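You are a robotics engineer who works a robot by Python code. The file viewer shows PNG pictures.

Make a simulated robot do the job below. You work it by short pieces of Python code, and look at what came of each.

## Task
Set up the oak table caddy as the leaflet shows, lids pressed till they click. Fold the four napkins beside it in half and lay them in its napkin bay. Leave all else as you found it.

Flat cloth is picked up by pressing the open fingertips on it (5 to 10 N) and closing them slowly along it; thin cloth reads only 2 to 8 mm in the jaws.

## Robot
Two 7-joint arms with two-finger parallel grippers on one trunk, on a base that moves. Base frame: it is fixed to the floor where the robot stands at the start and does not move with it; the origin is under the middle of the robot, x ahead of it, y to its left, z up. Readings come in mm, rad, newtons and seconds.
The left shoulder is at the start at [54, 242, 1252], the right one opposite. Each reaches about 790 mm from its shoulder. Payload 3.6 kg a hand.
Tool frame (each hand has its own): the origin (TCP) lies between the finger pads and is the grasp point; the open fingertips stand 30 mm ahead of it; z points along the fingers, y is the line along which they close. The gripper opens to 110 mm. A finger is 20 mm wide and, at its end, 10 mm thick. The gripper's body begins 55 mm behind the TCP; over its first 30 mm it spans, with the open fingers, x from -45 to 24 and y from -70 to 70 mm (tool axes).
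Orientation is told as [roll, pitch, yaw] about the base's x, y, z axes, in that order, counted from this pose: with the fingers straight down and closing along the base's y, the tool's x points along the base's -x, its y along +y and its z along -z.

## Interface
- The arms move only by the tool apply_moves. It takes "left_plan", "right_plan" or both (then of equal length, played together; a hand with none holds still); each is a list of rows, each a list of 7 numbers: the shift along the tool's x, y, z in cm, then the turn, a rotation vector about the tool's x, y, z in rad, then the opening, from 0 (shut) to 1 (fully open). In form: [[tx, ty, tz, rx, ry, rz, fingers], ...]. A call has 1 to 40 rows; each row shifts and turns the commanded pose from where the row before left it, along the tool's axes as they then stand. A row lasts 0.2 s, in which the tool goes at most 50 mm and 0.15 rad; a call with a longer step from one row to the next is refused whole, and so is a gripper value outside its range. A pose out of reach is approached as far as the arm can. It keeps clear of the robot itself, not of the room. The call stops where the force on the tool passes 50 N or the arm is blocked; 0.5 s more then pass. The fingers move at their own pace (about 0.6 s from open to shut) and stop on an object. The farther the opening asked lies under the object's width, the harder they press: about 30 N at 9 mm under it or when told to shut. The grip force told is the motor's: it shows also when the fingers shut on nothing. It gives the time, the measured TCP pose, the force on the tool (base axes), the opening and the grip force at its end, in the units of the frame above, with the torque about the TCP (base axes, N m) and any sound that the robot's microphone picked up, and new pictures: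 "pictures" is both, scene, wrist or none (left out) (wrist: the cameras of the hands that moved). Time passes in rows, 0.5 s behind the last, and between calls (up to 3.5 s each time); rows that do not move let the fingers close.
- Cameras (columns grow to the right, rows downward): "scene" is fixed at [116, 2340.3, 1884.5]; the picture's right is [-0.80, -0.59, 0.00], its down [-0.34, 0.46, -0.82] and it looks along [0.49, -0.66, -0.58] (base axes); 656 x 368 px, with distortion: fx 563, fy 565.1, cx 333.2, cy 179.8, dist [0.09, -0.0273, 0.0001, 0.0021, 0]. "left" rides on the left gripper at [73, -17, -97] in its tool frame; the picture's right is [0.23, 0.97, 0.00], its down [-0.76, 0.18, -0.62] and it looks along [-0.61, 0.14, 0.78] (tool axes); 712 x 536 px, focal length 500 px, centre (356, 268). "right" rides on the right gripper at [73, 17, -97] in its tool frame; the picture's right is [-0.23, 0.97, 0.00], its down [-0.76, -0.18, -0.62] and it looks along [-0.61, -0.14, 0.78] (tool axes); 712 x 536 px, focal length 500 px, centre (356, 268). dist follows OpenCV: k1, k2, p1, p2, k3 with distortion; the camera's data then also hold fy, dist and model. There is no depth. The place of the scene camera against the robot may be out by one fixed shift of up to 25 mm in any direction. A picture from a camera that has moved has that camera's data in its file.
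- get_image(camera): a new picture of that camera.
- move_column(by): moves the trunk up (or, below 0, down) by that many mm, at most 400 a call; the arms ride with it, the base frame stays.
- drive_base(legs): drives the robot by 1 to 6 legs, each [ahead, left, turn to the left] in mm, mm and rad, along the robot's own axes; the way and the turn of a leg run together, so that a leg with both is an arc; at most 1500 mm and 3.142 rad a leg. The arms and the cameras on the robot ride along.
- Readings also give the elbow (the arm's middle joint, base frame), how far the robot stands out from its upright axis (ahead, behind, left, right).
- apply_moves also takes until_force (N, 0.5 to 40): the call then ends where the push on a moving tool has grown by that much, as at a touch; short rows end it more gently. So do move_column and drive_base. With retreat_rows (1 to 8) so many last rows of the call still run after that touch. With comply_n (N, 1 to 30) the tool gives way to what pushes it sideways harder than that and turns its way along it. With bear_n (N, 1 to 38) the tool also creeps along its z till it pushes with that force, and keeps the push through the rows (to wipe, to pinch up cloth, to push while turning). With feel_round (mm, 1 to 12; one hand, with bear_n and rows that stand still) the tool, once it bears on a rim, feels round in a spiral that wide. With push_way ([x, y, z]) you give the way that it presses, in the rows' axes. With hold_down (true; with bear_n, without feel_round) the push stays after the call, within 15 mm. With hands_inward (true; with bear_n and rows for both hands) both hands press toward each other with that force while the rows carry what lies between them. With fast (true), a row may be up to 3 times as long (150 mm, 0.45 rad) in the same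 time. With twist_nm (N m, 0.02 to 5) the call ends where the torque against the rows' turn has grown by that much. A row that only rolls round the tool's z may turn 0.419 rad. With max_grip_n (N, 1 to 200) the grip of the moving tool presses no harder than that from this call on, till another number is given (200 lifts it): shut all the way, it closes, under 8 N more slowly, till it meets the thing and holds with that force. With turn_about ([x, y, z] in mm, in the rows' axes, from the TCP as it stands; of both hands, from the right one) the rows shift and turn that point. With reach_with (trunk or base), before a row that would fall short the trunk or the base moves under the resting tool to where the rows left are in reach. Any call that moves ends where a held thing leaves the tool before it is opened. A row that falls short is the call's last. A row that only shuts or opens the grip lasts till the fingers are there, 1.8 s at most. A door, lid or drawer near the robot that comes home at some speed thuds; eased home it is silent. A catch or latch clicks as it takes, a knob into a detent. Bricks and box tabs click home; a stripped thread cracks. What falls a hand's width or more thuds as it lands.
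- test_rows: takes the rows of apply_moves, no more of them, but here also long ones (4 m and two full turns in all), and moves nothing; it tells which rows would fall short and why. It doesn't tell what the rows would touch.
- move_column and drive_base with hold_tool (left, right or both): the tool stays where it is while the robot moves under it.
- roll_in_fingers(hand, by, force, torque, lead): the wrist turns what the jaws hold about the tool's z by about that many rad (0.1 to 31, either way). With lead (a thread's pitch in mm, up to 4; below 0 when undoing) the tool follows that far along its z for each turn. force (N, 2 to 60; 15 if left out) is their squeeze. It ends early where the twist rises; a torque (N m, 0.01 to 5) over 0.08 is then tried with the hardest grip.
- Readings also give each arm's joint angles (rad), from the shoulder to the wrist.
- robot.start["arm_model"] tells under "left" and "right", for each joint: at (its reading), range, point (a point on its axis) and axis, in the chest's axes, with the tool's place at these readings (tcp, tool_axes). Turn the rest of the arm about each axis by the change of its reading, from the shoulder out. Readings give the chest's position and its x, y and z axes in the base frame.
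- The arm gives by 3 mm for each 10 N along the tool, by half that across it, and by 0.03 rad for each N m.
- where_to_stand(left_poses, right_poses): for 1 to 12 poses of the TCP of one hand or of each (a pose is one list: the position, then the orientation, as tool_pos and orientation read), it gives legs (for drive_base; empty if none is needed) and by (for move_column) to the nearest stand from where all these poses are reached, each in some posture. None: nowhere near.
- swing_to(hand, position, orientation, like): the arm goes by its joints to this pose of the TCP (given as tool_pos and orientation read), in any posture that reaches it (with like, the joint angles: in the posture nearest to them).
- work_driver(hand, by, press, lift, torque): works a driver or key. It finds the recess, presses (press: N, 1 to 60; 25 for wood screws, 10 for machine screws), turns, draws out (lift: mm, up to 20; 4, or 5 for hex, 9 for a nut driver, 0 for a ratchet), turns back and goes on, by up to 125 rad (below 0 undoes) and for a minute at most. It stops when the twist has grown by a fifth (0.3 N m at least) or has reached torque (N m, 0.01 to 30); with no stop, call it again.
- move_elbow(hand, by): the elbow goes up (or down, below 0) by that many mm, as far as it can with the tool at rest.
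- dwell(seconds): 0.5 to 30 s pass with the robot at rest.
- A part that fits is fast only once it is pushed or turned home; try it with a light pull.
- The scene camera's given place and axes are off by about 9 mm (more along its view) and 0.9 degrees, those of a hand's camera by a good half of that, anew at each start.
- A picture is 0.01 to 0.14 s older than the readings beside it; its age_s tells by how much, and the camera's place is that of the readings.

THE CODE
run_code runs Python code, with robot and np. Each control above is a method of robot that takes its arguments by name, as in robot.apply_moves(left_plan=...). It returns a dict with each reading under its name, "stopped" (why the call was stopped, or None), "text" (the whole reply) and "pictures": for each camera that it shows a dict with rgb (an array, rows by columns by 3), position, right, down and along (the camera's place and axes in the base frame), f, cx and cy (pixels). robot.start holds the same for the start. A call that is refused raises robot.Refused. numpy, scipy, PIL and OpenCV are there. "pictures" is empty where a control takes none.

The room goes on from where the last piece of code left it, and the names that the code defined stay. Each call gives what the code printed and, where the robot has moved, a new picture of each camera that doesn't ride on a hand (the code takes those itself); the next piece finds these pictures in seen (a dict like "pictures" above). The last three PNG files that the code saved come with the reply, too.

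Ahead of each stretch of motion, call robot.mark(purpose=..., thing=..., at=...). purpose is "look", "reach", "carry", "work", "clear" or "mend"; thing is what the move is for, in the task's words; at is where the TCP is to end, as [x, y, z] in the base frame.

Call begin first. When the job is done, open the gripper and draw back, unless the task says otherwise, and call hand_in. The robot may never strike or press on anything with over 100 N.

Request:
begin()

```text
The code runs in /workdir/runs/start0.
clock: 0.0
left_tool_pos: [298.6, 414.5, 1059.4]
left_orientation: [-0.003, -0.007, 0.003]
left_contact_force: [0.0, 0.0, 0.0]
left_torque: [0.0, 0.0, 0.0]
left_width: 109.9
left_grasp_force: 0.0
left_joint angles: [0.236, 2.011, -0.419, 2.302, 2.103, -1.281, 0.925]
left_elbow: [63.1, 528.9, 1377.0]
right_tool_pos: [413.2, 22.9, 1029.9]
right_orientation: [-0.005, -0.003, 0.0]
right_contact_force: [0.0, 0.0, 0.0]
right_torque: [0.0, 0.0, 0.0]
right_width: 109.9
right_grasp_force: 0.1
right_joint angles: [1.737, 0.143, -1.754, 1.665, -2.025, 1.674, -2.136]
right_elbow: [366.1, -257.9, 1270.0]
trunk travel left (down, up): [-367.0, 396.0]
robot x, y, heading: [-0.6, -2.7, 0.004]
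stands out: [470.0, 270.0, 610.0, 310.0]
chest position: [34.2, 0.5, 1253.8]
chest axes: [[0.9955, 0.0, -0.0943], [0.0, 1.0, -0.0002], [0.0943, 0.0002, 0.9955]]
at 0 s; pictures: scene
```

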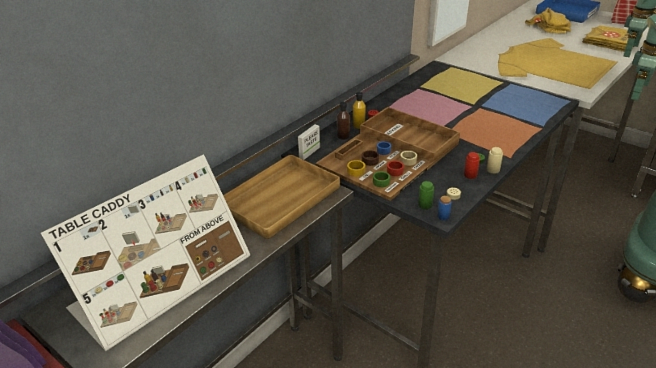

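```python
import numpy as np, cv2
from PIL import Image
print(robot.start.keys())
print(robot.start['text'])
print(robot.start['arm_model'])
def save(p,name,scale=1,crop=None):
    im=p['rgb'] if isinstance(p,dict) else p
    if crop: im=im[crop[1]:crop[3],crop[0]:crop[2]]
    if scale!=1: im=cv2.resize(im,None,fx=scale,fy=scale,interpolation=cv2.INTER_CUBIC)
    Image.fromarray(im).save(name)
r=robot.get_image(camera='scene'); print(r.keys()); S=r['pictures']['scene']
print({k:v for k,v in S.items() if k!='rgb'})
save(S,'s.png',2.5)
L=robot.get_image(camera='left')['pictures']['left']; R=robot.get_image(camera='right')['pictures']['right']
save(L,'l.png');save(R,'r.png')
print({k:v for k,v in L.items() if k!='rgb'})
```

```text
dict_keys(['stopped', 'text', 'clock', 'left_tool_pos', 'left_orientation', 'left_contact_force', 'left_torque', 'left_width', 'left_grasp_force', 'left_joint angles', 'left_elbow', 'right_tool_pos', 'right_orientation', 'right_contact_force', 'right_torque', 'right_width', 'right_grasp_force', 'right_joint angles', 'right_elbow', 'trunk travel left (down, up)', 'robot x, y, heading', 'stands out', 'chest position', 'chest axes', 'pictures', 'arm_model'])
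clock: 0.0
left_tool_pos: [298.6, 414.5, 1059.4]
left_orientation: [-0.003, -0.007, 0.003]
left_contact_force: [0.0, 0.0, 0.0]
left_torque: [0.0, 0.0, 0.0]
left_width: 109.9
left_grasp_force: 0.0
left_joint angles: [0.236, 2.011, -0.419, 2.302, 2.103, -1.281, 0.925]
left_elbow: [63.1, 528.9, 1377.0]
right_tool_pos: [413.2, 22.9, 1029.9]
right_orientation: [-0.005, -0.003, 0.0]
right_contact_force: [0.0, 0.0, 0.0]
right_torque: [0.0, 0.0, 0.0]
right_width: 109.9
right_grasp_force: 0.1
right_joint angles: [1.737, 0.143, -1.754, 1.665, -2.025, 1.674, -2.136]
right_elbow: [366.1, -257.9, 1270.0]
trunk travel left (down, up): [-367.0, 396.0]
robot x, y, heading: [-0.6, -2.7, 0.004]
stands out: [470.0, 270.0, 610.0, 310.0]
chest position: [34.2, 0.5, 1253.8]
chest axes: [[0.9955, 0.0, -0.0943], [0.0, 1.0, -0.0002], [0.0943, 0.0002, 0.9955]]
{'left': {'at': [0.2351, 2.01044, -0.41853, 2.30296, 2.10277, -1.28125, 0.9252], 'range': [[-1.15192, 2.96706], [-0.40143, 2.56563], [-2.56563, 2.56563], [0.03491, 2.51327], [-2.86234, 2.86234], [-2.86234, 2.86234], [-3.00197, 3.00197]], 'point': [[19.5, 173.4, 0.3], [19.5, 241.4, 0.3], [10.2, 326.1, 39.0], [16.9, 528.8, 125.2], [106.6, 507.9, 96.0], [261.5, 414.7, 20.8], [267.1, 414.5, -33.9]], 'axis': [[0.0, -1.0, -0.0002], [0.9724, 0.0, 0.2333], [0.0993, -0.9048, -0.414], [-0.2023, 0.389, -0.8987], [-0.791, 0.4762, 0.3841], [-0.7377, -0.5212, 0.4291], [-0.1017, 0.0034, 0.9948]], 'slides': [False, False, False, False, False, False, False], 'tcp': [280.9, 414.0, -168.2], 'tool_axes': [[-0.9948, -0.0028, -0.1017], [-0.0024, 1.0, -0.0036], [0.1017, -0.0034, -0.9948]]}, 'right': {'at': [1.73713, 0.14312, -1.75371, 1.66539, -2.02476, 1.67429, -2.13663], 'range': [[-1.15192, 2.96706], [-0.40143, 2.56563], [-2.56563, 2.56563], [0.03491, 2.51327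], [-2.86234, 2.86234], [-2.86234, 2.86234], [-3.00197, 3.00197]], 'point': [[19.5, -173.9, 0.2], [19.5, -242.0, 0.2], [110.8, -255.3, 15.5], [328.9, -258.1, 46.9], [364.7, -169.0, 35.5], [379.5, 23.4, 2.1], [384.8, 23.1, -52.7]], 'axis': [[0.0, -1.0, -0.0002], [0.166, 0.0002, -0.9861], [0.976, -0.1427, 0.1642], [-0.1376, 0.1798, 0.974], [0.0755, 0.9824, -0.1707], [-0.6785, 0.4621, -0.571], [0.0973, -0.0046, -0.9952]], 'slides': [False, False, False, False, False, False, False], 'tcp': [398.0, 22.5, -187.0], 'tool_axes': [[-0.9953, 0.0002, -0.0973], [0.0007, 1.0, -0.0045], [0.0973, -0.0046, -0.9952]]}}
dict_keys(['stopped', 'text', 'taken', 'pictures'])
{'position': array([ 116. , 2340.3, 1884.5]), 'right': array([-0.8049, -0.5934,  0.    ]), 'down': array([-0.3416,  0.4633, -0.8177]), 'along': array([ 0.4852, -0.6582, -0.5756]), 'f': 563.0, 'cx': 333.2, 'cy': 179.8, 'fy': 565.1, 'dist': array([ 0.09  , -0.0273,  0.0001,  0.0021,  0.    ]), 'model': 'radial', 'age_s': 0.045}
{'position': array([ 224.4,  397.3, 1156.8]), 'right': array([-0.2292,  0.9734, -0.0058]), 'down': array([0.7559, 0.1817, 0.629 ]), 'along': array([ 0.6134,  0.1397, -0.7774]), 'f': 499.5, 'cx': 356.0, 'cy': 268.0, 'age_s': 0.046}
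at 0 s; pictures: s.png, l.png, r.png
```

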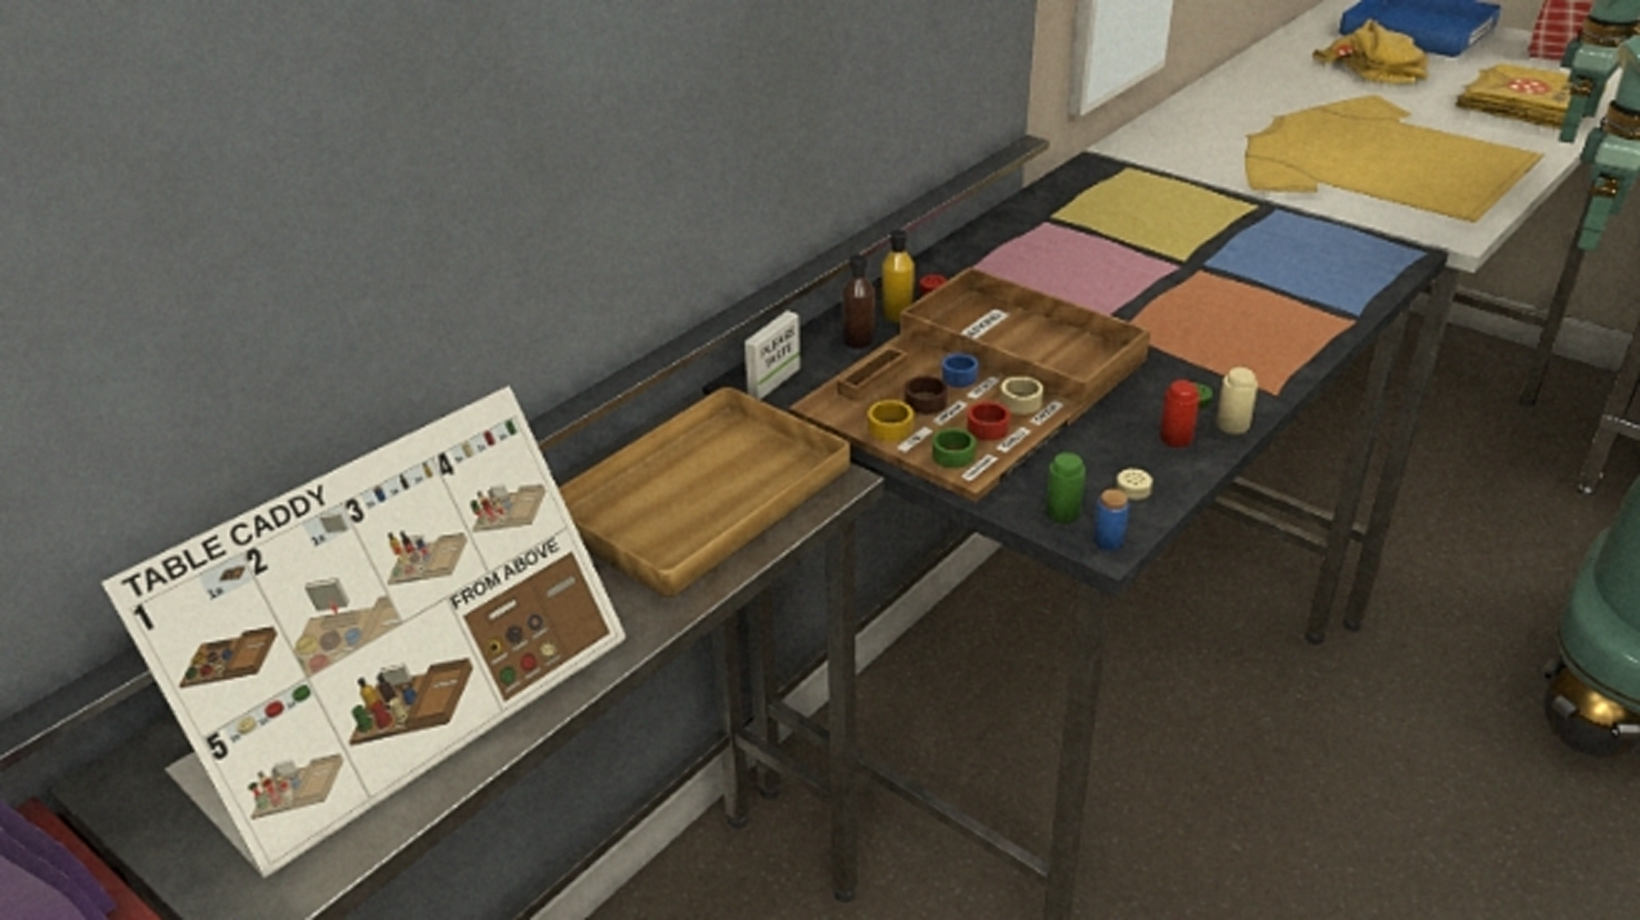

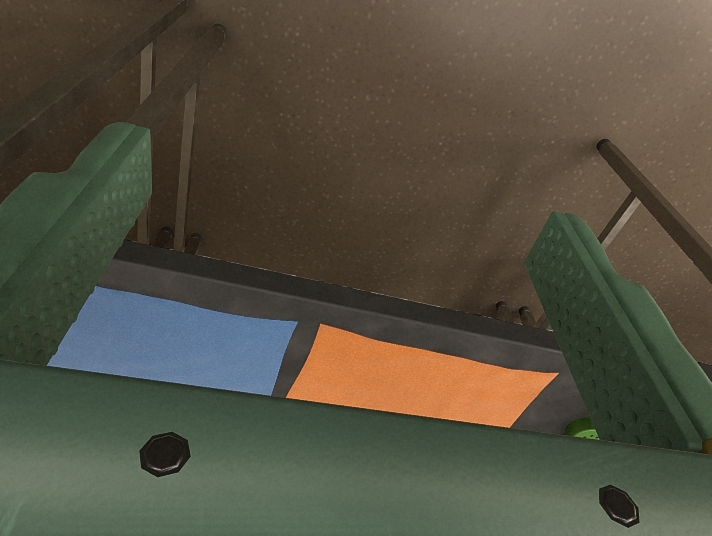

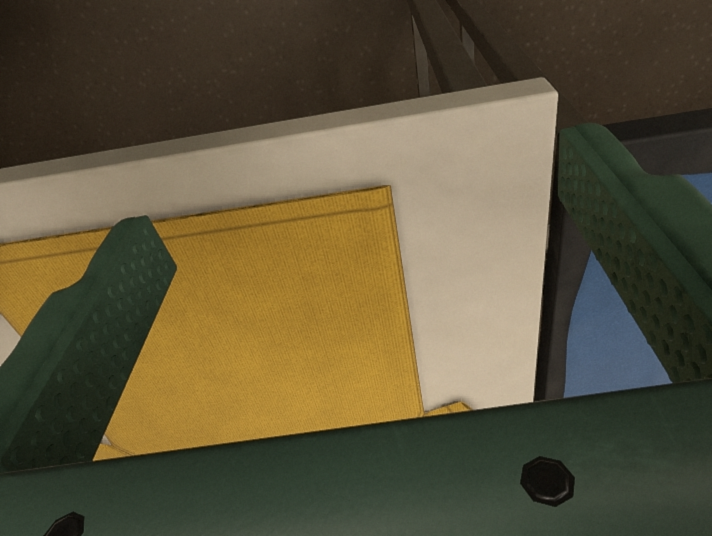

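```python
ims=[robot.get_image(camera='scene')['pictures']['scene']['rgb'].astype(np.float32) for i in range(16)]
A=np.clip(np.mean(ims,0),0,255).astype(np.uint8)
def up(im,crop,s,name,sharp=1.0):
    c=im[crop[1]:crop[3],crop[0]:crop[2]]
    c=cv2.resize(c,None,fx=s,fy=s,interpolation=cv2.INTER_LANCZOS4).astype(np.float32)
    b=cv2.GaussianBlur(c,(0,0),s*0.9)
    c=np.clip(c+sharp*(c-b),0,255).astype(np.uint8)
    Image.fromarray(c).save(name)
up(A,(35,145,260,355),6,'a.png')
up(A,(285,80,520,240),6,'b.png')
up(A,(380,50,590,170),6,'c.png')
```

```text
at 0 s; pictures: a.png, b.png, c.png
```

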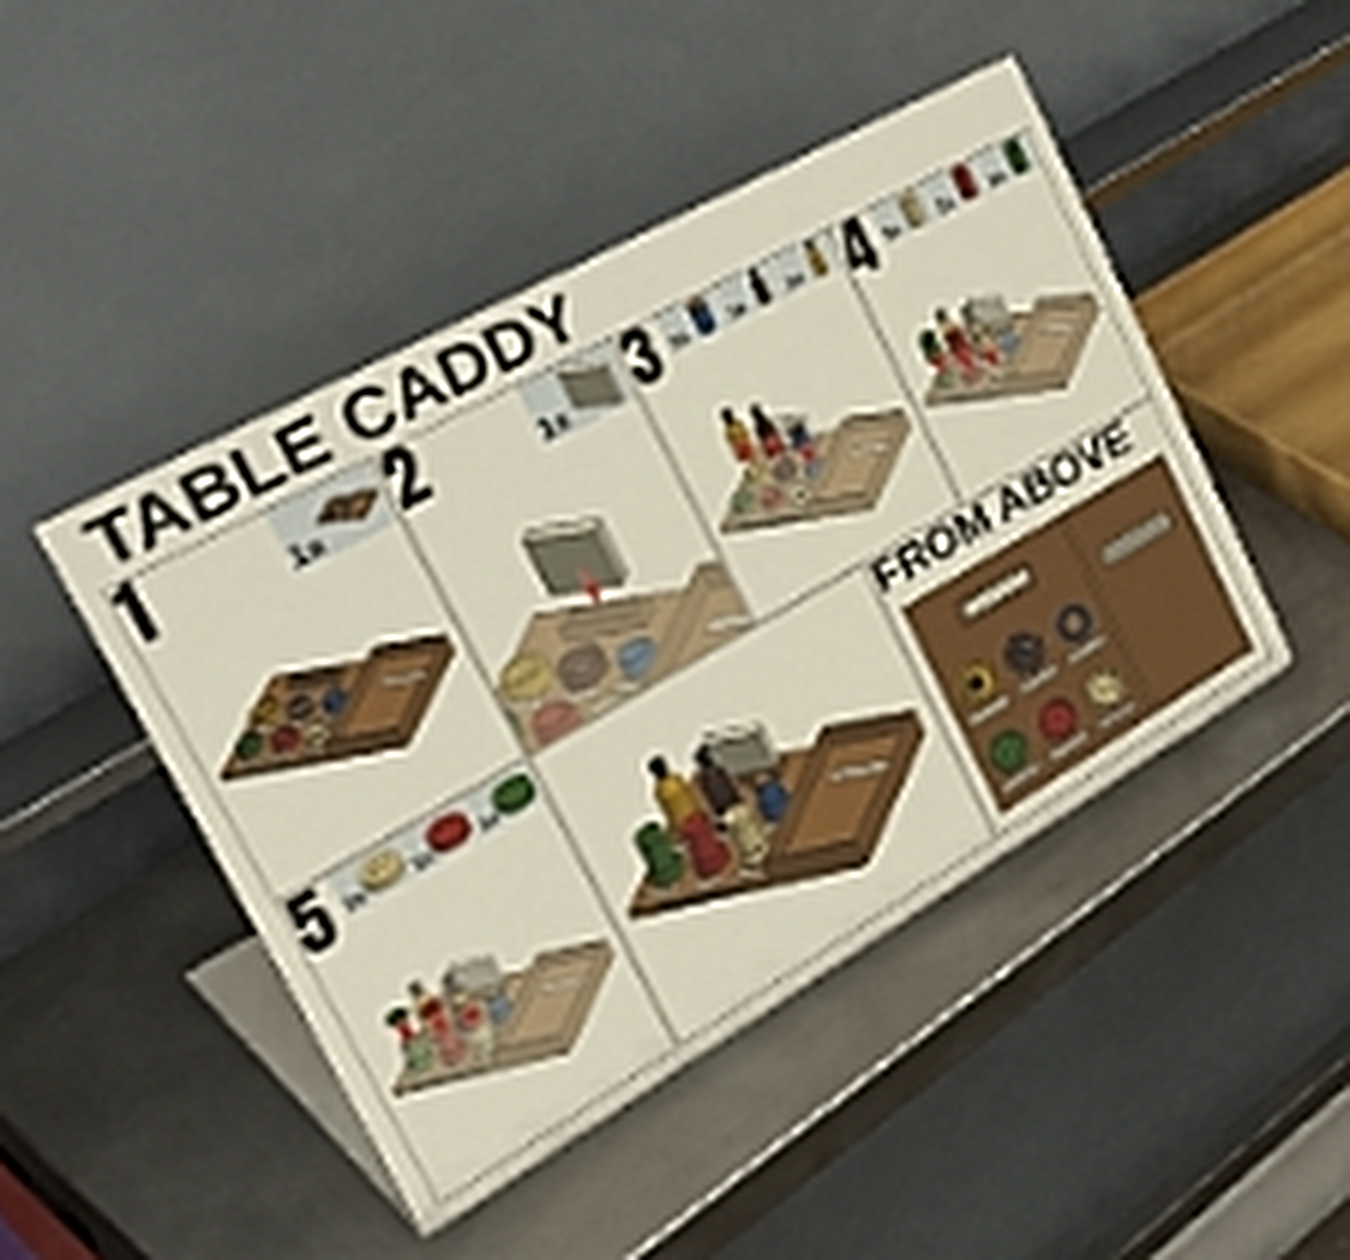

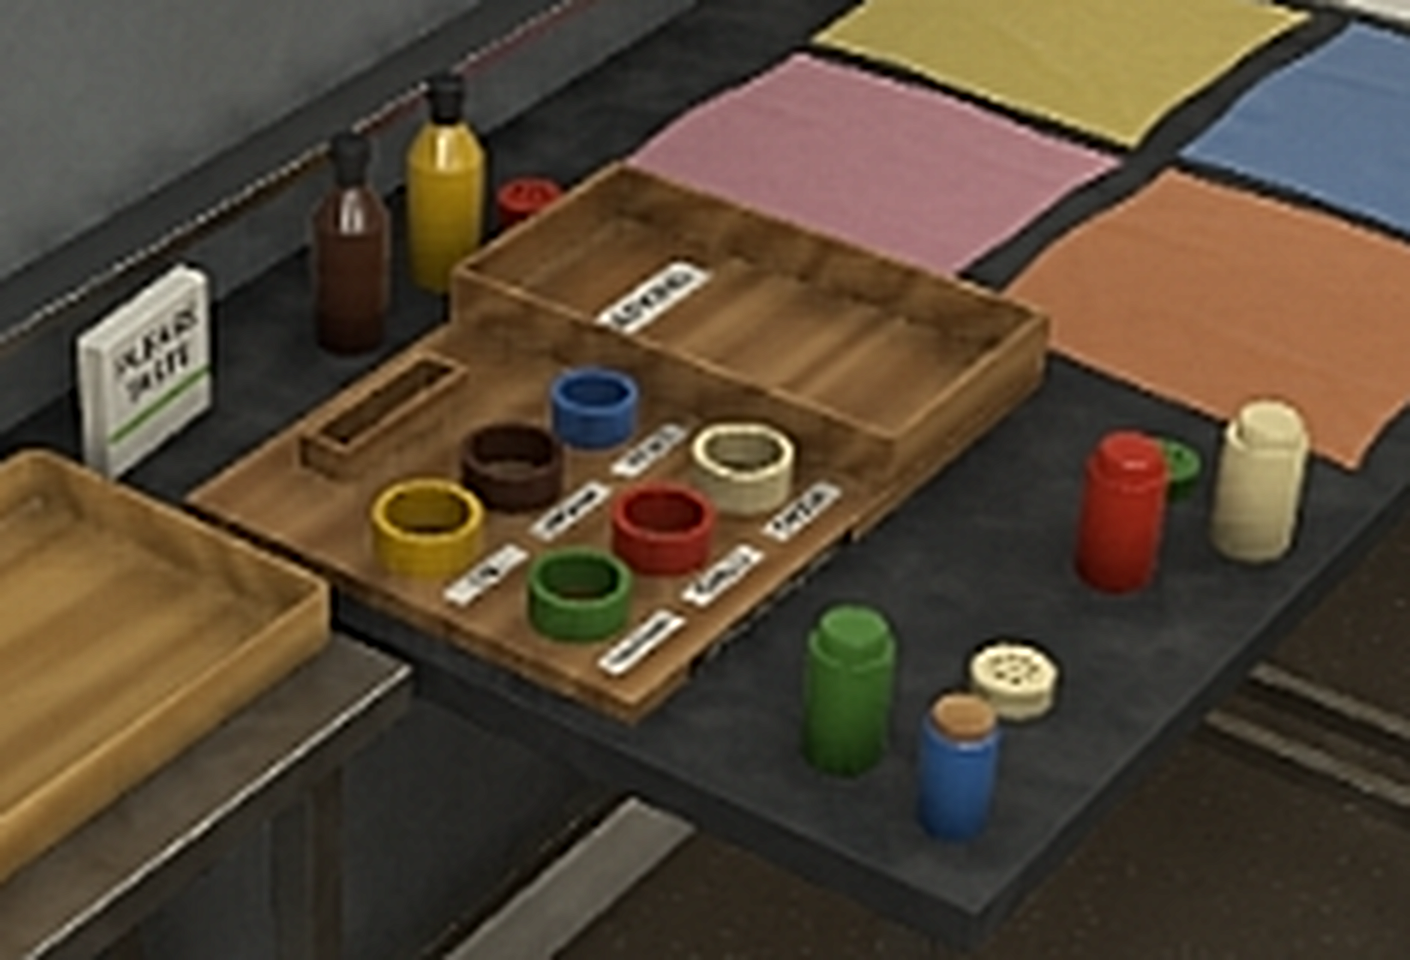

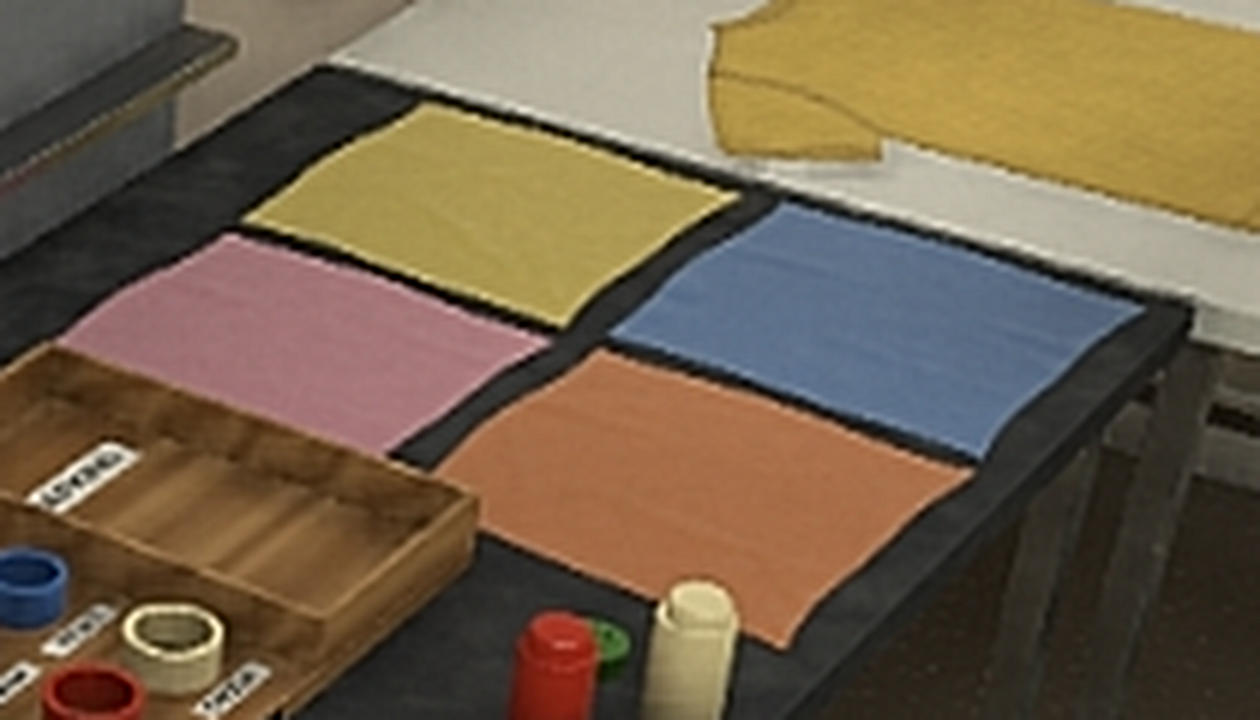

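```python
from scipy.spatial.transform import Rotation as Rot
def ray(p,u,v):
    f=p['f'];fy=p.get('fy',f)
    if 'dist' in p and p['dist'] is not None:
        K=np.array([[f,0,p['cx']],[0,fy,p['cy']],[0,0,1.]])
        x,y=cv2.undistortPoints(np.array([[[u,v]]],float),K,np.array(p['dist'],float))[0,0]
    else: x,y=(u-p['cx'])/f,(v-p['cy'])/fy
    d=x*np.array(p['right'])+y*np.array(p['down'])+np.array(p['along'])
    return np.array(p['position'],float),d/np.linalg.norm(d)
def onz(p,u,v,z):
    o,d=ray(p,u,v); return o+d*(z-o[2])/d[2]
def proj(p,X):
    X=np.atleast_2d(np.array(X,float))-p['position']
    x=X@p['right']/(X@p['along']);y=X@p['down']/(X@p['along'])
    if 'dist' in p and p['dist'] is not None:
        k1,k2,p1,p2,k3=p['dist'];r2=x*x+y*y;c=1+k1*r2+k2*r2**2+k3*r2**3
        x,y=x*c+2*p1*x*y+p2*(r2+2*x*x),y*c+p1*(r2+2*y*y)+2*p2*x*y
    return np.c_[p['cx']+p['f']*x,p['cy']+p.get('fy',p['f'])*y]
def tri(obs):
    M=np.zeros((3,3));b=np.zeros(3);rs=[]
    for p,u,v in obs:
        o,d=ray(p,u,v);Q=np.eye(3)-np.outer(d,d);M+=Q;b+=Q@o;rs.append((o,Q))
    X=np.linalg.solve(M,b)
    return X,[round(float(np.linalg.norm(Q@(X-o))),1) for o,Q in rs]
np.set_printoptions(precision=1,suppress=True)
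cb=lambda u,v:(285+(u+.5)/6-.5,80+(v+.5)/6-.5)
cc=lambda u,v:(380+(u+.5)/6-.5,50+(v+.5)/6-.5)
print(tri([(S,*cc(785,650)),(L,559,373)]))
print(tri([(S,*cc(975,472)),(L,320,324)]))
print(tri([(S,*cc(985,460)),(L,297,321)]))
print(tri([(S,*cc(1195,297)),(R,557,93)]))
```

```text
(array([582.3, 689.6, 831.9]), [12.1, 12.1])
(array([568.3, 437.1, 833.1]), [11.8, 11.8])
(array([570.1, 415.6, 831.5]), [11.1, 11.1])
(array([509. , 135.1, 829.4]), [36.4, 36.4])
at 0 s; pictures: none, as the robot has not moved
```

```python
Z=832
pts={'tblNL':cb(975,905),'tblNR':cc(1195,297),'tblFR':cc(325,65),'caddyNL':cb(632,715),'caddyFL':cb(180,508),'caddyNR':cb(1047,372),
'card_l':cb(100,478),'card_r':cb(212,408),'vin':cb(352,335),'oil':cb(447,275),'redlid':cb(530,212),'green':cb(846,755),'picks':cb(954,820),'creamlid':cb(1013,695),'red':cb(1115,570),'cream':cb(1253,540),'greenlid':cb(1168,478),
'or1':cc(785,650),'or2':cc(975,472),'or3':cc(602,348),'bl1':cc(985,460),'bl2':cc(1145,310),'bl3':cc(785,200),'bl4':cc(610,333),'ye1':cc(562,328),'ye2':cc(742,197),'ye3':cc(425,102),'ye4':cc(243,218),'pk2':cc(552,343),'pk3':cc(230,233)}
for k,v in pts.items(): print(k,onz(S,*v,Z))
for k,v in {'r_oil':cb(428,507),'r_vin':cb(513,450),'r_pick':cb(594,390),'r_green':cb(580,577),'r_red':cb(662,510),'r_cream':cb(744,450),'slot':cb(385,403)}.items(): print(k,onz(S,*v,Z+35))
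for k,v in {'bayNL':cb(892,440),'bayNR':cb(1047,315),'bayFR':cb(620,163),'bayFL':cb(452,272)}.items(): print(k,onz(S,*v,Z+50))
def height(p,b,t):
    B=onz(p,*b,Z);o,d=ray(p,*t);s=np.dot(B[:2]-o[:2],d[:2])/np.dot(d[:2],d[:2]);return (o+s*d)[2]-Z
print(height(S,cb(352,335),cb(350,140)),height(S,cb(447,275),cb(446,82)),height(S,cb(846,755),cb(853,625)),height(S,cb(954,820),cb(964,715)),height(S,cb(100,478),cb(92,335)),height(S,cb(1047,372),cb(1047,315)))
for k,v in {'shelfcorner':(352,192),'leaf1':(107,349),'leaf2':(249,255),'tray':(339,183)}.items(): print(k,onz(S,*v,Z))
for k,v in {'legNL':(421,368),'legNR':(543,251)}.items(): print(k,onz(S,*v,0))
```

```text
tblNL [ 591.3 1145.3  832. ]
tblNR [547.3 109.7 832. ]
tblFR [1195.    99.1  832. ]
caddyNL [ 801.7 1114.3  832. ]
caddyFL [1107.8 1100.9  832. ]
caddyNR [781.8 680.1 832. ]
card_l [1163.5 1103.7  832. ]
card_r [1157.9 1006.   832. ]
vin [1140.2  889.1  832. ]
oil [1134.8  794.4  832. ]
redlid [1137.5  695.5  832. ]
green [ 697.1 1078.6  832. ]
picks [ 629.2 1093.2  832. ]
creamlid [652.5 982.6 832. ]
red [659.7 846.8 832. ]
cream [611.9 775.6 832. ]
greenlid [675.5 745.  832. ]
or1 [594.8 675.6 832. ]
or2 [580.6 417.9 832. ]
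or3 [831.  399.7 832. ]
bl1 [580.9 400.1 832. ]
bl2 [567.4 146.6 832. ]
bl3 [821.4 122.3 832. ]
bl4 [835.6 377.4 832. ]
ye1 [864.  389.1 832. ]
ye2 [847.6 134.8 832. ]
ye3 [1102.   116.6  832. ]
ye4 [1115.3  366.9  832. ]
pk2 [860.2 412.2 832. ]
pk3 [1110.9  392.8  832. ]
r_oil [ 966.7 1061.2  867. ]
r_vin [961.  985.8 867. ]
r_pick [958.7 905.2 867. ]
r_green [ 864.3 1068.6  867. ]
r_red [862.8 988.4 867. ]
r_cream [857.5 909.8 867. ]
slot [1047.   987.6  867. ]
bayNL [786.3 874.1 882. ]
bayNR [778.6 701.1 882. ]
bayFR [1078.2  687.   882. ]
bayFL [1086.   863.1  882. ]
131.66488812159582 132.3927095316053 80.12147900437174 64.25846868548308 94.20003618165606 38.26197591185644
shelfcorner [ 916.1 1155.2  832. ]
leaf1 [1022.4 1969.2  832. ]
leaf2 [ 977.5 1558.4  832. ]
tray [ 977.6 1140.   832. ]
legNL [ 671.5 1008.3    0. ]
legNR [526.1  62.5   0. ]
at 0 s; pictures: none, as the robot has not moved
```

```python
def w(l=None,r=None):
    kw={}
    if l: kw['left_poses']=l
    if r: kw['right_poses']=r
    try:
        x=robot.where_to_stand(**kw); print(x['text'])
    except Exception as e: print('ERR',e)
h=np.pi/2
w(l=[[1160,1055,910,0,0,h]])
w(l=[[1160,1055,910,0,0,-h]])
w(r=[[1160,1055,910,0,0,h]])
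w(r=[[1140,800,930,0,0,0]])
w(r=[[1140,800,930,0,-0.6,0]])
w(l=[[1140,800,930,0,-0.6,0]])
w(r=[[1100,130,860,0,0,0]])
w(r=[[1100,130,860,0,0,0]],l=[[1100,400,860,0,0,0]])
w(l=[[1160,1055,910,0,0,h],[1047,988,1000,0,0,h],[630,1093,880,0,0,0]],r=[[1140,800,930,0,0,0],[612,775,880,0,0,0]])
```

```text
legs: [[450.0, 825.0, 0.0], [0.0, 0.0, -1.047]]
by: 0.0
legs: [[450.0, 825.0, 0.0], [0.0, 0.0, -1.047]]
by: 0.0
legs: [[450.0, 825.0, 0.0], [0.0, 0.0, 1.571]]
by: 0.0
legs: [[450.0, 825.0, 0.0], [0.0, 0.0, 1.047]]
by: 0.0
legs: [[450.0, 825.0, 0.0], [0.0, 0.0, 0.524]]
by: 0.0
legs: [[450.0, 525.0, 0.0], [0.0, 0.0, -0.262]]
by: -100.0
legs: [[375.0, 450.0, 0.0], [0.0, 0.0, 0.524]]
by: -100.0
legs: None
by: None
legs: None
by: None
at 0 s; pictures: scene
```

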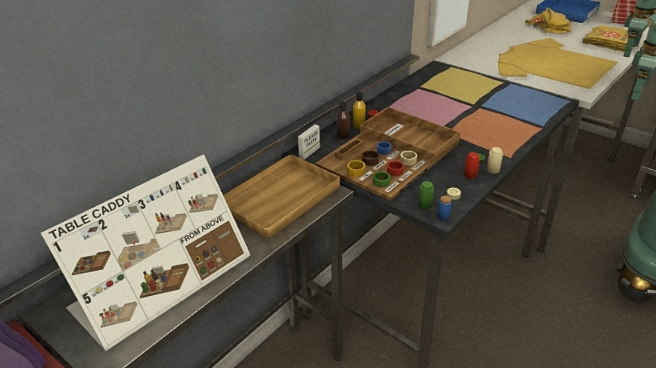

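```python
from scipy.optimize import least_squares
AM=robot.start['arm_model']
R0=np.diag([-1.,1,-1])
def rpy2R(o): return Rot.from_euler('xyz',o).as_matrix()@R0
def R2rpy(Rm): return Rot.from_matrix(Rm@R0.T).as_euler('xyz')
def rodr(a,t):
    K=np.array([[0,-a[2],a[1]],[a[2],0,-a[0]],[-a[1],a[0],0]]);return np.eye(3)+np.sin(t)*K+(1-np.cos(t))*K@K
ARM={}
for hnd in AM:
    m=AM[hnd];ax=np.array(m['axis']);ax/=np.linalg.norm(ax,axis=1)[:,None]
    ARM[hnd]=dict(at=np.array(m['at']),rng=np.array(m['range']),pt=np.array(m['point']),ax=ax,tcp=np.array(m['tcp']),R=np.array(m['tool_axes']).T)
def fk(hnd,q,jac=False):
    m=ARM[hnd];Rm=np.eye(3);t=np.zeros(3);P=[];Ax=[]
    for i in range(7):
        P.append(Rm@m['pt'][i]+t);Ax.append(Rm@m['ax'][i])
        r=rodr(m['ax'][i],q[i]-m['at'][i]);t=t+Rm@(m['pt'][i]-r@m['pt'][i]);Rm=Rm@r
    p=Rm@m['tcp']+t;P=np.array(P);Ax=np.array(Ax)
    if jac: return p,Rm@m['R'],P,np.r_[np.cross(Ax,p-P).T,Ax.T*200]
    return p,Rm@m['R'],P
CA=np.array(robot.start['chest axes']).T
def chest(x,y,th,dz=0):
    Rz=rodr([0,0,1],th);return np.array([x,y,1253.8+dz])+Rz@np.array([35,0,0]),Rz@CA
def ik(hnd,ch,p,Rm,q0,mar=0.08,it=60):
    m=ARM[hnd];c,C=ch;pt=C.T@(np.array(p)-c);Rt=C.T@Rm;q=np.array(q0,float)
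    lo,hi=m['rng'][:,0]+mar,m['rng'][:,1]-mar
    for k in range(it):
        pp,RR,P,J=fk(hnd,q,True)
        e=np.r_[pt-pp,200*Rot.from_matrix(Rt@RR.T).as_rotvec()]
        if np.linalg.norm(e)<0.5:break
        dq=J.T@np.linalg.solve(J@J.T+300*np.eye(6),e)
        bad=((q<=lo)&(dq<0))|((q>=hi)&(dq>0))
        if bad.any():
            J=J*(~bad);dq=J.T@np.linalg.solve(J@J.T+300*np.eye(6),e)
        dq*=min(1,0.4/np.abs(dq).max());q=np.clip(q+dq,lo,hi)
    return q,np.linalg.norm(e),P@C.T+c
print(fk('left',np.zeros(7))[2],fk('left',np.zeros(7))[0])
cs=lambda u,v:((u+.5)/2.5-.5,(v+.5)/2.5-.5)
print('wall/floor',onz(S,*cs(600,905),0),onz(S,*cs(960,580),0),onz(S,*cs(1600,365),0))
for z in (832,860,900,940): print(z,'ledge front',onz(S,*cs(1047,143),z),onz(S,*cs(560,440),z),'back',onz(S,*cs(1030,135),z))
print('tbl FL',onz(S,*cs(705,385),832))
print('leg feet',onz(S,*cs(845,895),0),onz(S,*cs(738,822),0),onz(S,*cs(768,790),0),onz(S,*cs(1318,638),0),onz(S,*cs(1357,625),0))
up(A,(590,0,656,320),4,'a.png')
```

```text
[[  19.5  173.4    0.3]
 [  19.5  241.4    0.3]
 [  19.5  241.4  -93.3]
 [  48.8  241.4 -311.7]
 [  19.6  241.4 -403.8]
 [  19.7  241.5 -599.6]
 [  19.8  241.5 -654.6]] [  19.9  241.5 -789.6]
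wall/floor [1263.  1409.5    0. ] [1222.1  402.9    0. ] [  396.6 -1232.8     0. ]
832 ledge front [1271.5  104.4  832. ] [1305.6 1330.8  832. ] back [1315.9   90.1  832. ]
860 ledge front [1240.8  163.8  860. ] [1274.  1357.7  860. ] back [1284.  150.  860.]
900 ledge front [1196.8  248.8  900. ] [1228.7 1396.1  900. ] back [1238.4  235.5  900. ]
940 ledge front [1152.9  333.8  940. ] [1183.5 1434.4  940. ] back [1192.8  321.   940. ]
tbl FL [1240.4 1116.6  832. ]
leg feet [ 960.6 1164.9    0. ] [1191.2 1154.3    0. ] [1193.5 1070.4    0. ] [577.4 135.8   0. ] [531.3  54.8   0. ]
at 0 s; pictures: a.png
```

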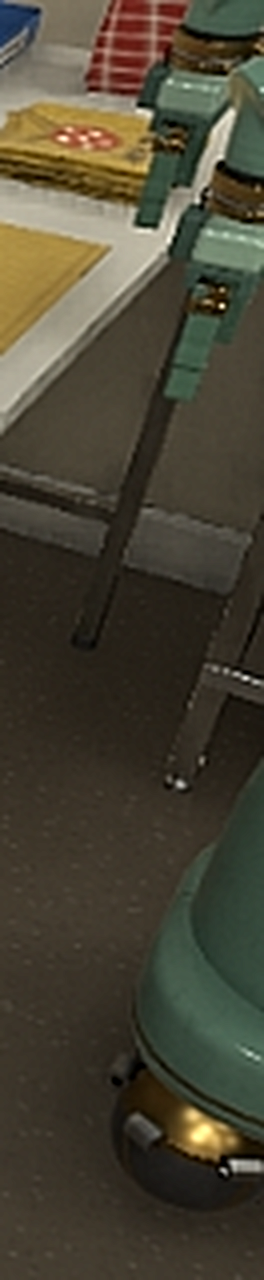

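```python
print(onz(L,320,302,832),onz(L,500,330,832),onz(L,130,258,832))
w(l=[[1230,800,950,0,0,0]])
w(l=[[1160,1055,910,0,0,-h],[1140,890,930,0,0,0],[1135,794,930,0,0,0],[1137,695,862,0,0,0],[630,1093,880,0,0,0],[660,847,890,0,0,0],[612,775,890,0,0,0]])
rng=np.random.default_rng(0)
def sols(hnd,ch,p,o,n=10):
    out=[];m=ARM[hnd]
    for i in range(n):
        q0=m['at'] if i==0 else rng.uniform(m['rng'][:,0],m['rng'][:,1])
        q,e,P=ik(hnd,ch,p,rpy2R(o),q0)
        if e<2: out.append((q,P))
    return out
T={'card':[1160,1055,910],'slot':[1047,988,990],'vin':[1140,889,930],'oil':[1135,794,930],'rlid':[1137,695,862],'picks':[629,1093,880],'green':[697,1079,890],'clid':[652,983,862],'red':[660,847,890],'cream':[612,776,890],'glid':[675,745,862],'ring':[860,990,940]}
for st in [(440,825,-0.8,0),(440,825,-1.0,0),(440,825,-0.6,0)]:
    ch=chest(*st);print(st)
    for k,p in T.items():
        s=''
        for yaw in (-2.4,-1.57,-0.8,0,0.8,1.57):
            q,e,P=ik('left',ch,p,rpy2R([0,0,yaw]),ARM['left']['at'],it=100)
            s+=' %4.0f'%e
        print(k.ljust(6),s)
```

```text
[525.8 433.5 832. ] [521.5 602.5 832. ] [514.  271.7 832. ]
legs: [[450.0, 675.0, 0.0], [0.0, 0.0, -1.047]]
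by: 0.0
legs: None
by: None
(440, 825, -0.8, 0)
card       0    0    0    0    0    0
slot       0    0    0    0    0    0
vin        0    0    0    0    0    0
oil        0    7    7    7    7    7
rlid      90   90   90   90   90   90
picks     28   28   28   39   63   74
green     39   39   39   39   40   45
clid      60   60   60   60   60  105
red       52   52   52  139  118  126
cream     11  146  146  146  150  165
glid       0  117  118  118  130  141
ring      15   15   15   15   15   36
(440, 825, -1.0, 0)
card       0    0    0    0    0    0
slot       0    0    0    0    0    0
vin        0    0    0    0    0    0
oil        0    0    0    0    0    0
rlid       0    0    0   47   47   47
picks      1    1    1   67   92    1
green     17   17   17   33   49   17
clid      46   46   46   46   95  112
red       73   73   73   73   72  132
cream     31  168  142  171  152  158
glid       4    4  141  111  122  122
ring      20   20   20   20   20   22
(440, 825, -0.6, 0)
card       0    0    0    0   24   24
slot       0    0    0    0    0    0
vin       27   27   25   25   25   25
oil       60   60   60   60   60   60
rlid     151  151  150  150  151  151
picks     49   49   49   49   53   62
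green     49   49   49   49   49   49
clid      59   60   60   60   60  103
red       29   29  156  122  112  131
cream    158  158  158  158  159  185
glid     148  148  148  148  148  183
ring       0    0    0    0    0   26
at 0 s; pictures: scene
```

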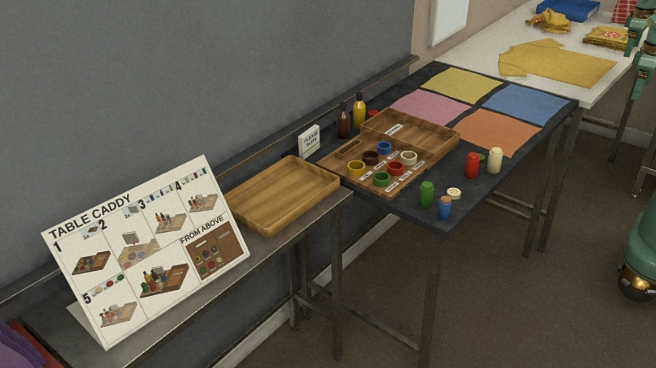

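```python
np.set_printoptions(precision=2,suppress=True)
G={}
for hnd in ARM:
    p,Rm,P,J=fk(hnd,np.zeros(7),True);Ax=J[3:].T/200
    print(hnd,Ax.round(2).tolist(),Rm.round(2).tolist())
    G[hnd]=dict(ax=np.round(Ax),S=P[1],E=P[3],W=P[5],R=Rm,L=np.linalg.norm(p-P[5]))
def wrap(a): return (a+np.pi)%(2*np.pi)-np.pi
def dec(Rm,a1,a2,a3):
    # rotations about three coordinate axes (signed)
    nm=''.join('XYZ'[int(np.argmax(np.abs(a)))] for a in (a1,a2,a3));sg=np.array([a.sum() for a in (a1,a2,a3)])
    e=Rot.from_matrix(Rm).as_euler(nm)
    e2=np.c_[e[:,0]+np.pi,(-e[:,1] if nm[0]==nm[2] else np.pi-e[:,1]),e[:,2]+np.pi]
    return [wrap(e*sg),wrap(e2*sg)]
import warnings;warnings.filterwarnings('ignore')
PHI=np.linspace(-np.pi,np.pi,72,endpoint=False)
def aik(hnd,ch,p,Rm):
    g=G[hnd];c,C=ch;pt=C.T@(np.array(p,float)-c);Rt=C.T@Rm
    W=pt-Rt[:,2]*g['L'];d=W-g['S'];D=np.linalg.norm(d)
    u=g['E']-g['S'];v=g['W']-g['E']
    qs=np.linspace(0.2,2.6,200);ws=u+Rot.from_rotvec(qs[:,None]*g['ax'][3]).apply(v);Ds=np.linalg.norm(ws,axis=1)
    if D>Ds.max() or D<Ds.min(): return np.zeros((0,7)),np.zeros(0),np.zeros((0,3)),D
    q4=np.interp(-D,-Ds,qs);R4=rodr(g['ax'][3],q4);w0=u+R4@v
    a=np.cross(w0,d);Ra=rodr(a/np.linalg.norm(a),np.arctan2(np.linalg.norm(a),w0@d))
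    Rs=Rot.from_rotvec(PHI[:,None]*d/D).as_matrix()@Ra
    Rw=np.transpose(Rs@R4,(0,2,1))@(Rt@g['R'].T)
    Q=[];El=[]
    for s in dec(Rs,*g['ax'][:3]):
        for t in dec(Rw,*g['ax'][4:]):
            Q.append(np.c_[s,np.full(len(s),q4),t]);El.append((Rs@u+g['S'])@C.T+c)
    Q=np.vstack(Q);El=np.vstack(El);r=ARM[hnd]['rng']
    M=np.minimum(Q-r[:,0],r[:,1]-Q).min(1);k=M>0
    return Q[k],M[k],El[k],D
ch0=chest(-0.6,-2.7,0.004)
Q,M,El,D=aik('left',ch0,robot.start['left_tool_pos'],rpy2R([0,0,0]));i=np.argmin(np.abs(Q-ARM['left']['at']).sum(1));print(Q[i],El[i])
def survey(hnd,st,T,yaws=(-2.4,-1.57,-0.8,0,0.8,1.57)):
    ch=chest(*st);print(hnd,st)
    for k,p in T.items():
        s=''
        for yaw in yaws:
            Q,M,El,D=aik(hnd,ch,p,rpy2R([0,0,yaw]));s+=' %5.2f'%(M.max() if len(M) else -1)
        print(k.ljust(6),s,'D %.0f'%D)
for st in [(440,825,-0.8,0),(440,825,-1.0,0),(440,825,-1.0,60)]: survey('left',st,T)
```

```text
left [[0.0, -1.0, -0.0], [1.0, 0.0, 0.0], [-0.0, -0.0, 1.0], [0.0, -1.0, -0.0], [-0.0, -0.0, 1.0], [-0.0, -0.87, 0.5], [-0.0, -0.0, 1.0]] [[-1.0, 0.0, 0.0], [-0.0, 1.0, 0.0], [-0.0, 0.0, -1.0]]
right [[0.0, -1.0, -0.0], [-1.0, 0.0, -0.0], [0.0, 0.0, -1.0], [-0.0, -1.0, -0.0], [0.0, 0.0, -1.0], [0.0, -0.87, -0.5], [0.0, 0.0, -1.0]] [[-1.0, 0.0, 0.0], [-0.0, 1.0, 0.0], [-0.0, 0.0, -1.0]]
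[ 0.25  1.97 -0.41  2.29  1.73 -1.14  0.56] [  60.51  530.98 1365.54]
left (440, 825, -0.8, 0)
card     1.08  1.08  1.08  1.08  1.08  1.08 D 541
slot     0.64  0.64  0.64  0.64  0.64  0.64 D 404
vin      1.20  1.20  1.20  1.20  1.20  1.20 D 511
oil      1.18  1.18  1.18  1.18  1.18  1.12 D 527
rlid     0.63  0.63  0.63  0.63  0.63  0.63 D 586
picks   -1.00 -1.00 -1.00 -1.00 -1.00 -1.00 D 230
green   -1.00 -1.00 -1.00 -1.00 -1.00 -1.00 D 218
clid    -1.00 -1.00 -1.00 -1.00 -1.00 -1.00 D 202
red     -1.00 -1.00 -1.00 -1.00 -1.00 -1.00 D 203
cream    0.03  0.03  0.03  0.03  0.03  0.03 D 251
glid     0.18  0.18  0.18  0.18  0.18  0.18 D 290
ring     0.01  0.01  0.01  0.01  0.01  0.01 D 245
left (440, 825, -1.0, 0)
card     0.83  1.07  1.07  1.07  1.07  1.07 D 531
slot     0.58  0.58  0.58  0.58  0.58  0.58 D 389
vin      1.05  1.05  1.05  1.05  1.05  0.94 D 486
oil      1.10  1.10  1.10  1.10  1.10  1.10 D 495
rlid     1.01  1.01  1.01  1.01  1.01  1.01 D 549
picks    0.07  0.07  0.07  0.07  0.07  0.07 D 262
green    0.00  0.00  0.00  0.00  0.00  0.00 D 243
clid    -1.00 -1.00 -1.00 -1.00 -1.00 -1.00 D 214
red     -1.00 -1.00 -1.00 -1.00 -1.00 -1.00 D 184
cream   -1.00 -1.00 -1.00 -1.00 -1.00 -1.00 D 226
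glid     0.06  0.06  0.06  0.06  0.06  0.06 D 259
ring    -1.00 -1.00 -1.00 -1.00 -1.00 -1.00 D 238
left (440, 825, -1.0, 60)
card     0.98  0.99  0.99  0.99  0.99  0.99 D 551
slot     0.65  0.65  0.65  0.65  0.65  0.65 D 405
vin      1.17  1.17  1.17  1.17  1.17  1.15 D 506
oil      1.22  1.22  1.22  1.22  1.22  1.18 D 514
rlid     0.78  0.78  0.78  0.78  0.78  0.78 D 574
picks    0.24  0.24  0.24  0.24  0.24  0.24 D 307
green    0.17  0.17  0.17  0.17  0.17  0.17 D 288
clid     0.11  0.11  0.11  0.11  0.11  0.11 D 271
red     -1.00 -1.00 -1.00 -1.00 -1.00 -1.00 D 241
cream    0.12  0.12  0.12  0.12  0.12  0.12 D 275
glid     0.25  0.25  0.25  0.25  0.25  0.25 D 308
ring     0.12  0.12  0.12  0.12  0.12  0.12 D 273
at 0 s; pictures: none, as the robot has not moved
```

```python
for hnd in ARM:
    a=fk(hnd,np.zeros(7),True)[3][3:].T/200;G[hnd]['a6']=a[5]/np.linalg.norm(a[5])
def wdec(Rw,g):
    z=np.array([0,0,1.]);a6=g['a6'];s5=g['ax'][4][2];s7=g['ax'][6][2];c2=a6[2]**2
    zz=Rw[:,:,2];cq=(zz[:,2]-c2)/(1-c2);out=[]
    for sg in (1,-1):
        q6=sg*np.arccos(np.clip(cq,-1,1));R6=Rot.from_rotvec(q6[:,None]*a6).as_matrix();z6=R6[:,:,2]
        t5=wrap(np.arctan2(zz[:,1],zz[:,0])-np.arctan2(z6[:,1],z6[:,0]))
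        R7=np.transpose(Rot.from_rotvec(t5[:,None]*z).as_matrix()@R6,(0,2,1))@Rw
        out.append(np.c_[t5*s5,q6,np.arctan2(R7[:,1,0],R7[:,0,0])*s7])
    return out
def aik(hnd,ch,p,Rm):
    g=G[hnd];c,C=ch;pt=C.T@(np.array(p,float)-c);Rt=C.T@Rm
    W=pt-Rt[:,2]*g['L'];d=W-g['S'];D=np.linalg.norm(d)
    u=g['E']-g['S'];v=g['W']-g['E']
    qs=np.linspace(0.2,2.6,200);ws=u+Rot.from_rotvec(qs[:,None]*g['ax'][3]).apply(v);Ds=np.linalg.norm(ws,axis=1)
    if D>Ds.max() or D<Ds.min(): return np.zeros((0,7)),np.zeros(0),np.zeros((0,3)),D
    q4=np.interp(-D,-Ds,qs);R4=rodr(g['ax'][3],q4);w0=u+R4@v
    a=np.cross(w0,d);Ra=rodr(a/np.linalg.norm(a),np.arctan2(np.linalg.norm(a),w0@d))
    Rs=Rot.from_rotvec(PHI[:,None]*d/D).as_matrix()@Ra
    Rw=np.transpose(Rs@R4,(0,2,1))@(Rt@g['R'].T)
    Q=[];El=[];wd=wdec(Rw,g)
    for s in dec(Rs,*g['ax'][:3]):
        for t in wd:
            Q.append(np.c_[s,np.full(len(s),q4),t]);El.append((Rs@u+g['S'])@C.T+c)
    Q=np.vstack(Q);El=np.vstack(El);r=ARM[hnd]['rng']
    M=np.minimum(Q-r[:,0],r[:,1]-Q).min(1);k=M>0
    return Q[k],M[k],El[k],D
for hnd in ARM:
    Q,M,El,D=aik(hnd,ch0,robot.start[hnd+'_tool_pos'],rpy2R([0,0,0]));i=np.argmin(np.abs(Q-ARM[hnd]['at']).sum(1));print(Q[i],El[i],D)
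def follow(hnd,q0,path):
    # path: list of (chest,p,R); keeps the wrist branch, picks a good elbow
    q=np.array(q0);out=[]
    for ch,p,Rm in path:
        Q,M,El,D=aik(hnd,ch,p,Rm)
        k=(np.sign(Q[:,5])==np.sign(q0[5])) if len(Q) else []
        if not np.any(k): out.append(None);continue
        Q,M,El=Q[k],M[k],El[k]
        i=np.argmax(np.minimum(M,0.5)-0.1*np.abs(Q-q).sum(1));q=Q[i];out.append((q,M[i],El[i],D))
    return out
def sv(hnd,st,TT):
    ch=chest(*st);print(hnd,st)
    for (k,p,yaw),o in zip(TT,follow(hnd,ARM[hnd]['at'],[(ch,p,rpy2R([0,0,yaw])) for k,p,yaw in TT])):
        print('  ',k,yaw,None if o is None else (o[0].round(1).tolist(),round(o[1],2),o[2].round().tolist(),round(o[3])))
sv('left',(430,825,-0.8,0),[('card',T['card'],-h),('card',T['card'],h),('slot',T['slot'],-h),('vin',T['vin'],-.3),('rvin',[961,986,940],-.3),('oil',T['oil'],-.3),('roil',[967,1061,940],-.3),('roil',[967,1061,1060],-.3),('rlid',T['rlid'],-.3)])
sv('left',(400,850,0,0),[('picks',T['picks'],0),('rp',[959,905,900],0),('green',T['green'],0),('rg',[864,1069,920],0),('clid',T['clid'],0),('rc',[857,910,950],0)])
sv('right',(400,850,0,0),[('red',T['red'],0),('rr',[863,988,920],0),('cream',T['cream'],0),('rc',[857,910,920],0),('glid',T['glid'],0),('rg',[864,1069,950],0)])
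```

```text
[ 0.25  1.97 -0.41  2.29  2.11 -1.34  0.94] [  60.51  530.98 1365.54] 302.0234102889174
[ 1.76  0.14 -1.78  1.66 -1.99  1.64 -2.12] [ 367.01 -257.57 1274.81] 448.2918138391144
left (430, 825, -0.8, 0)
   card -1.5707963267948966 ([0.4, 1.3, -0.5, 1.0, 1.9, -1.5, -0.7], np.float64(0.93), [891.0, 1128.0, 1179.0], 550)
   card 1.5707963267948966 ([0.4, 1.3, -0.5, 1.0, 1.9, -1.5, 2.4], np.float64(0.61), [891.0, 1128.0, 1179.0], 550)
   slot -1.5707963267948966 ([0.5, 1.8, -0.8, 1.8, 2.1, -1.3, -0.3], np.float64(0.69), [862.0, 1170.0, 1308.0], 414)
   vin -0.3 ([0.8, 1.2, -0.8, 1.3, 1.8, -1.8, 1.0], np.float64(1.03), [917.0, 1070.0, 1160.0], 520)
   rvin -0.3 ([0.7, 1.8, -1.2, 2.1, 1.7, -1.1, 1.2], np.float64(0.39), [846.0, 1185.0, 1306.0], 344)
   oil -0.3 ([1.2, 1.0, -1.2, 1.1, 1.9, -1.7, 1.1], np.float64(0.99), [940.0, 1002.0, 1170.0], 536)
   roil -0.3 ([1.1, 2.0, -1.7, 2.0, 1.8, -1.1, 0.9], np.float64(0.47), [796.0, 1223.0, 1298.0], 364)
   roil -0.3 ([1.1, 2.2, -1.3, 2.1, 2.2, -1.5, 0.9], np.float64(0.39), [752.0, 1236.0, 1333.0], 343)
   rlid -0.3 ([1.3, 0.6, -1.4, 0.5, 1.8, -1.5, 0.9], np.float64(0.5), [921.0, 864.0, 1145.0], 594)
left (400, 850, 0, 0)
   picks 0 ([0.2, 1.0, -0.8, 2.5, 1.4, -2.0, 1.8], np.float64(0.04), [493.0, 1348.0, 1077.0], 252)
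   rp 0 ([1.1, 0.1, -1.1, 0.9, 1.5, -1.9, 1.4], np.float64(0.46), [732.0, 1083.0, 1107.0], 562)
   green 0 ([0.6, 1.0, -1.1, 2.3, 1.5, -1.9, 1.8], np.float64(0.21), [565.0, 1336.0, 1091.0], 298)
   rg 0 ([1.0, 0.7, -1.1, 1.7, 1.7, -2.0, 1.5], np.float64(0.78), [660.0, 1274.0, 1102.0], 434)
   clid 0 ([0.7, 0.7, -1.4, 2.3, 1.4, -2.1, 2.2], np.float64(0.22), [609.0, 1269.0, 1045.0], 301)
   rc 0 ([1.2, 0.3, -1.4, 1.6, 1.8, -2.0, 1.9], np.float64(0.75), [732.0, 1171.0, 1130.0], 456)
right (400, 850, 0, 0)
   red 0 ([1.5, 0.1, -2.0, 2.1, -2.4, 1.5, -1.5], np.float64(0.44), [759.0, 593.0, 1179.0], 359)
   rr 0 ([1.4, -0.3, -1.8, 0.8, -2.1, 1.6, -2.4], np.float64(0.05), [728.0, 741.0, 1178.0], 576)
   cream 0 ([1.4, 0.3, -2.1, 2.3, -2.7, 1.6, -1.5], np.float64(0.17), [744.0, 531.0, 1160.0], 288)
   rc 0 ([1.4, -0.0, -1.7, 1.2, -2.2, 1.6, -2.3], np.float64(0.37), [756.0, 647.0, 1176.0], 523)
   glid 0 ([1.4, 0.5, -2.1, 2.2, -2.5, 1.4, -1.6], np.float64(0.32), [734.0, 490.0, 1175.0], 328)
   rg 0 None
at 0 s; pictures: none, as the robot has not moved
```

```python
LOG=[];ST=dict(robot.start)
def upd(r,show=True):
    for k,v in r.items():
        if k not in('text','pictures'): ST[k]=v
    if show:
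        print('t=%.1f stopped=%s'%(r['clock'],r['stopped']))
        for l in r['text'].split('\n'):
            if not any(l.startswith(x) for x in ('clock','trunk','stands','chest a','left_elbow','right_elbow')): print('  ',l)
    return r
def pic(cam,n=1):
    ps=[robot.get_image(camera=cam)['pictures'][cam] for i in range(n)]
    p=dict(ps[-1]);p['rgb']=np.clip(np.mean([x['rgb'] for x in ps],0)+.5,0,255).astype(np.uint8);p['cam']=cam
    if cam!='scene': p['tp']=np.array(ST[cam+'_tool_pos']);p['tR']=rpy2R(ST[cam+'_orientation'])
    p['base']=ST['robot x, y, heading'];p['id']=len(LOG);LOG.append(p);return p
def leg_to(x,y,th):
    x0,y0,t0=ST['robot x, y, heading'];d=rodr([0,0,1],-t0)[:2,:2]@np.array([x-x0,y-y0]);t=th-t0
    if abs(t)>1e-4:
        V=np.array([[np.sin(t),-(1-np.cos(t))],[1-np.cos(t),np.sin(t)]])/t;d=np.linalg.solve(V,d)
    return [float(d[0]),float(d[1]),float(t)]
robot.mark(purpose='reach',thing='card',at=[1160,1055,910])
r=upd(robot.drive_base(legs=[leg_to(270,510,0.004)]))
L1=pic('left',3);R1=pic('right',3);S1=pic('scene',4)
save(L1,'l.png',2);save(R1,'r.png',1.5);save(S1,'s.png',3,(400,0,656,368))
```

```text
t=3.7 stopped=None
   left_tool_pos: [570.8, 938.1, 1059.7]
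   left_orientation: [-0.004, -0.007, 0.007]
   left_contact_force: [-0.2, -0.2, 0.1]
   left_torque: [0.02, -0.02, 0.0]
   left_width: 109.9
   left_grasp_force: 0.1
   left_joint angles: [0.234, 2.009, -0.417, 2.302, 2.103, -1.281, 0.925]
   right_tool_pos: [686.9, 547.2, 1029.9]
   right_orientation: [-0.005, -0.002, 0.003]
   right_contact_force: [0.0, 0.2, -0.1]
   right_torque: [-0.04, 0.0, 0.0]
   right_width: 109.9
   right_grasp_force: 0.1
   right_joint angles: [1.737, 0.143, -1.754, 1.665, -2.025, 1.674, -2.136]
   robot x, y, heading: [271.7, 523.5, 0.004]
   chest position: [308.4, 522.7, 1254.1]
at 4 s; pictures: scene, l.png, r.png, s.png
```

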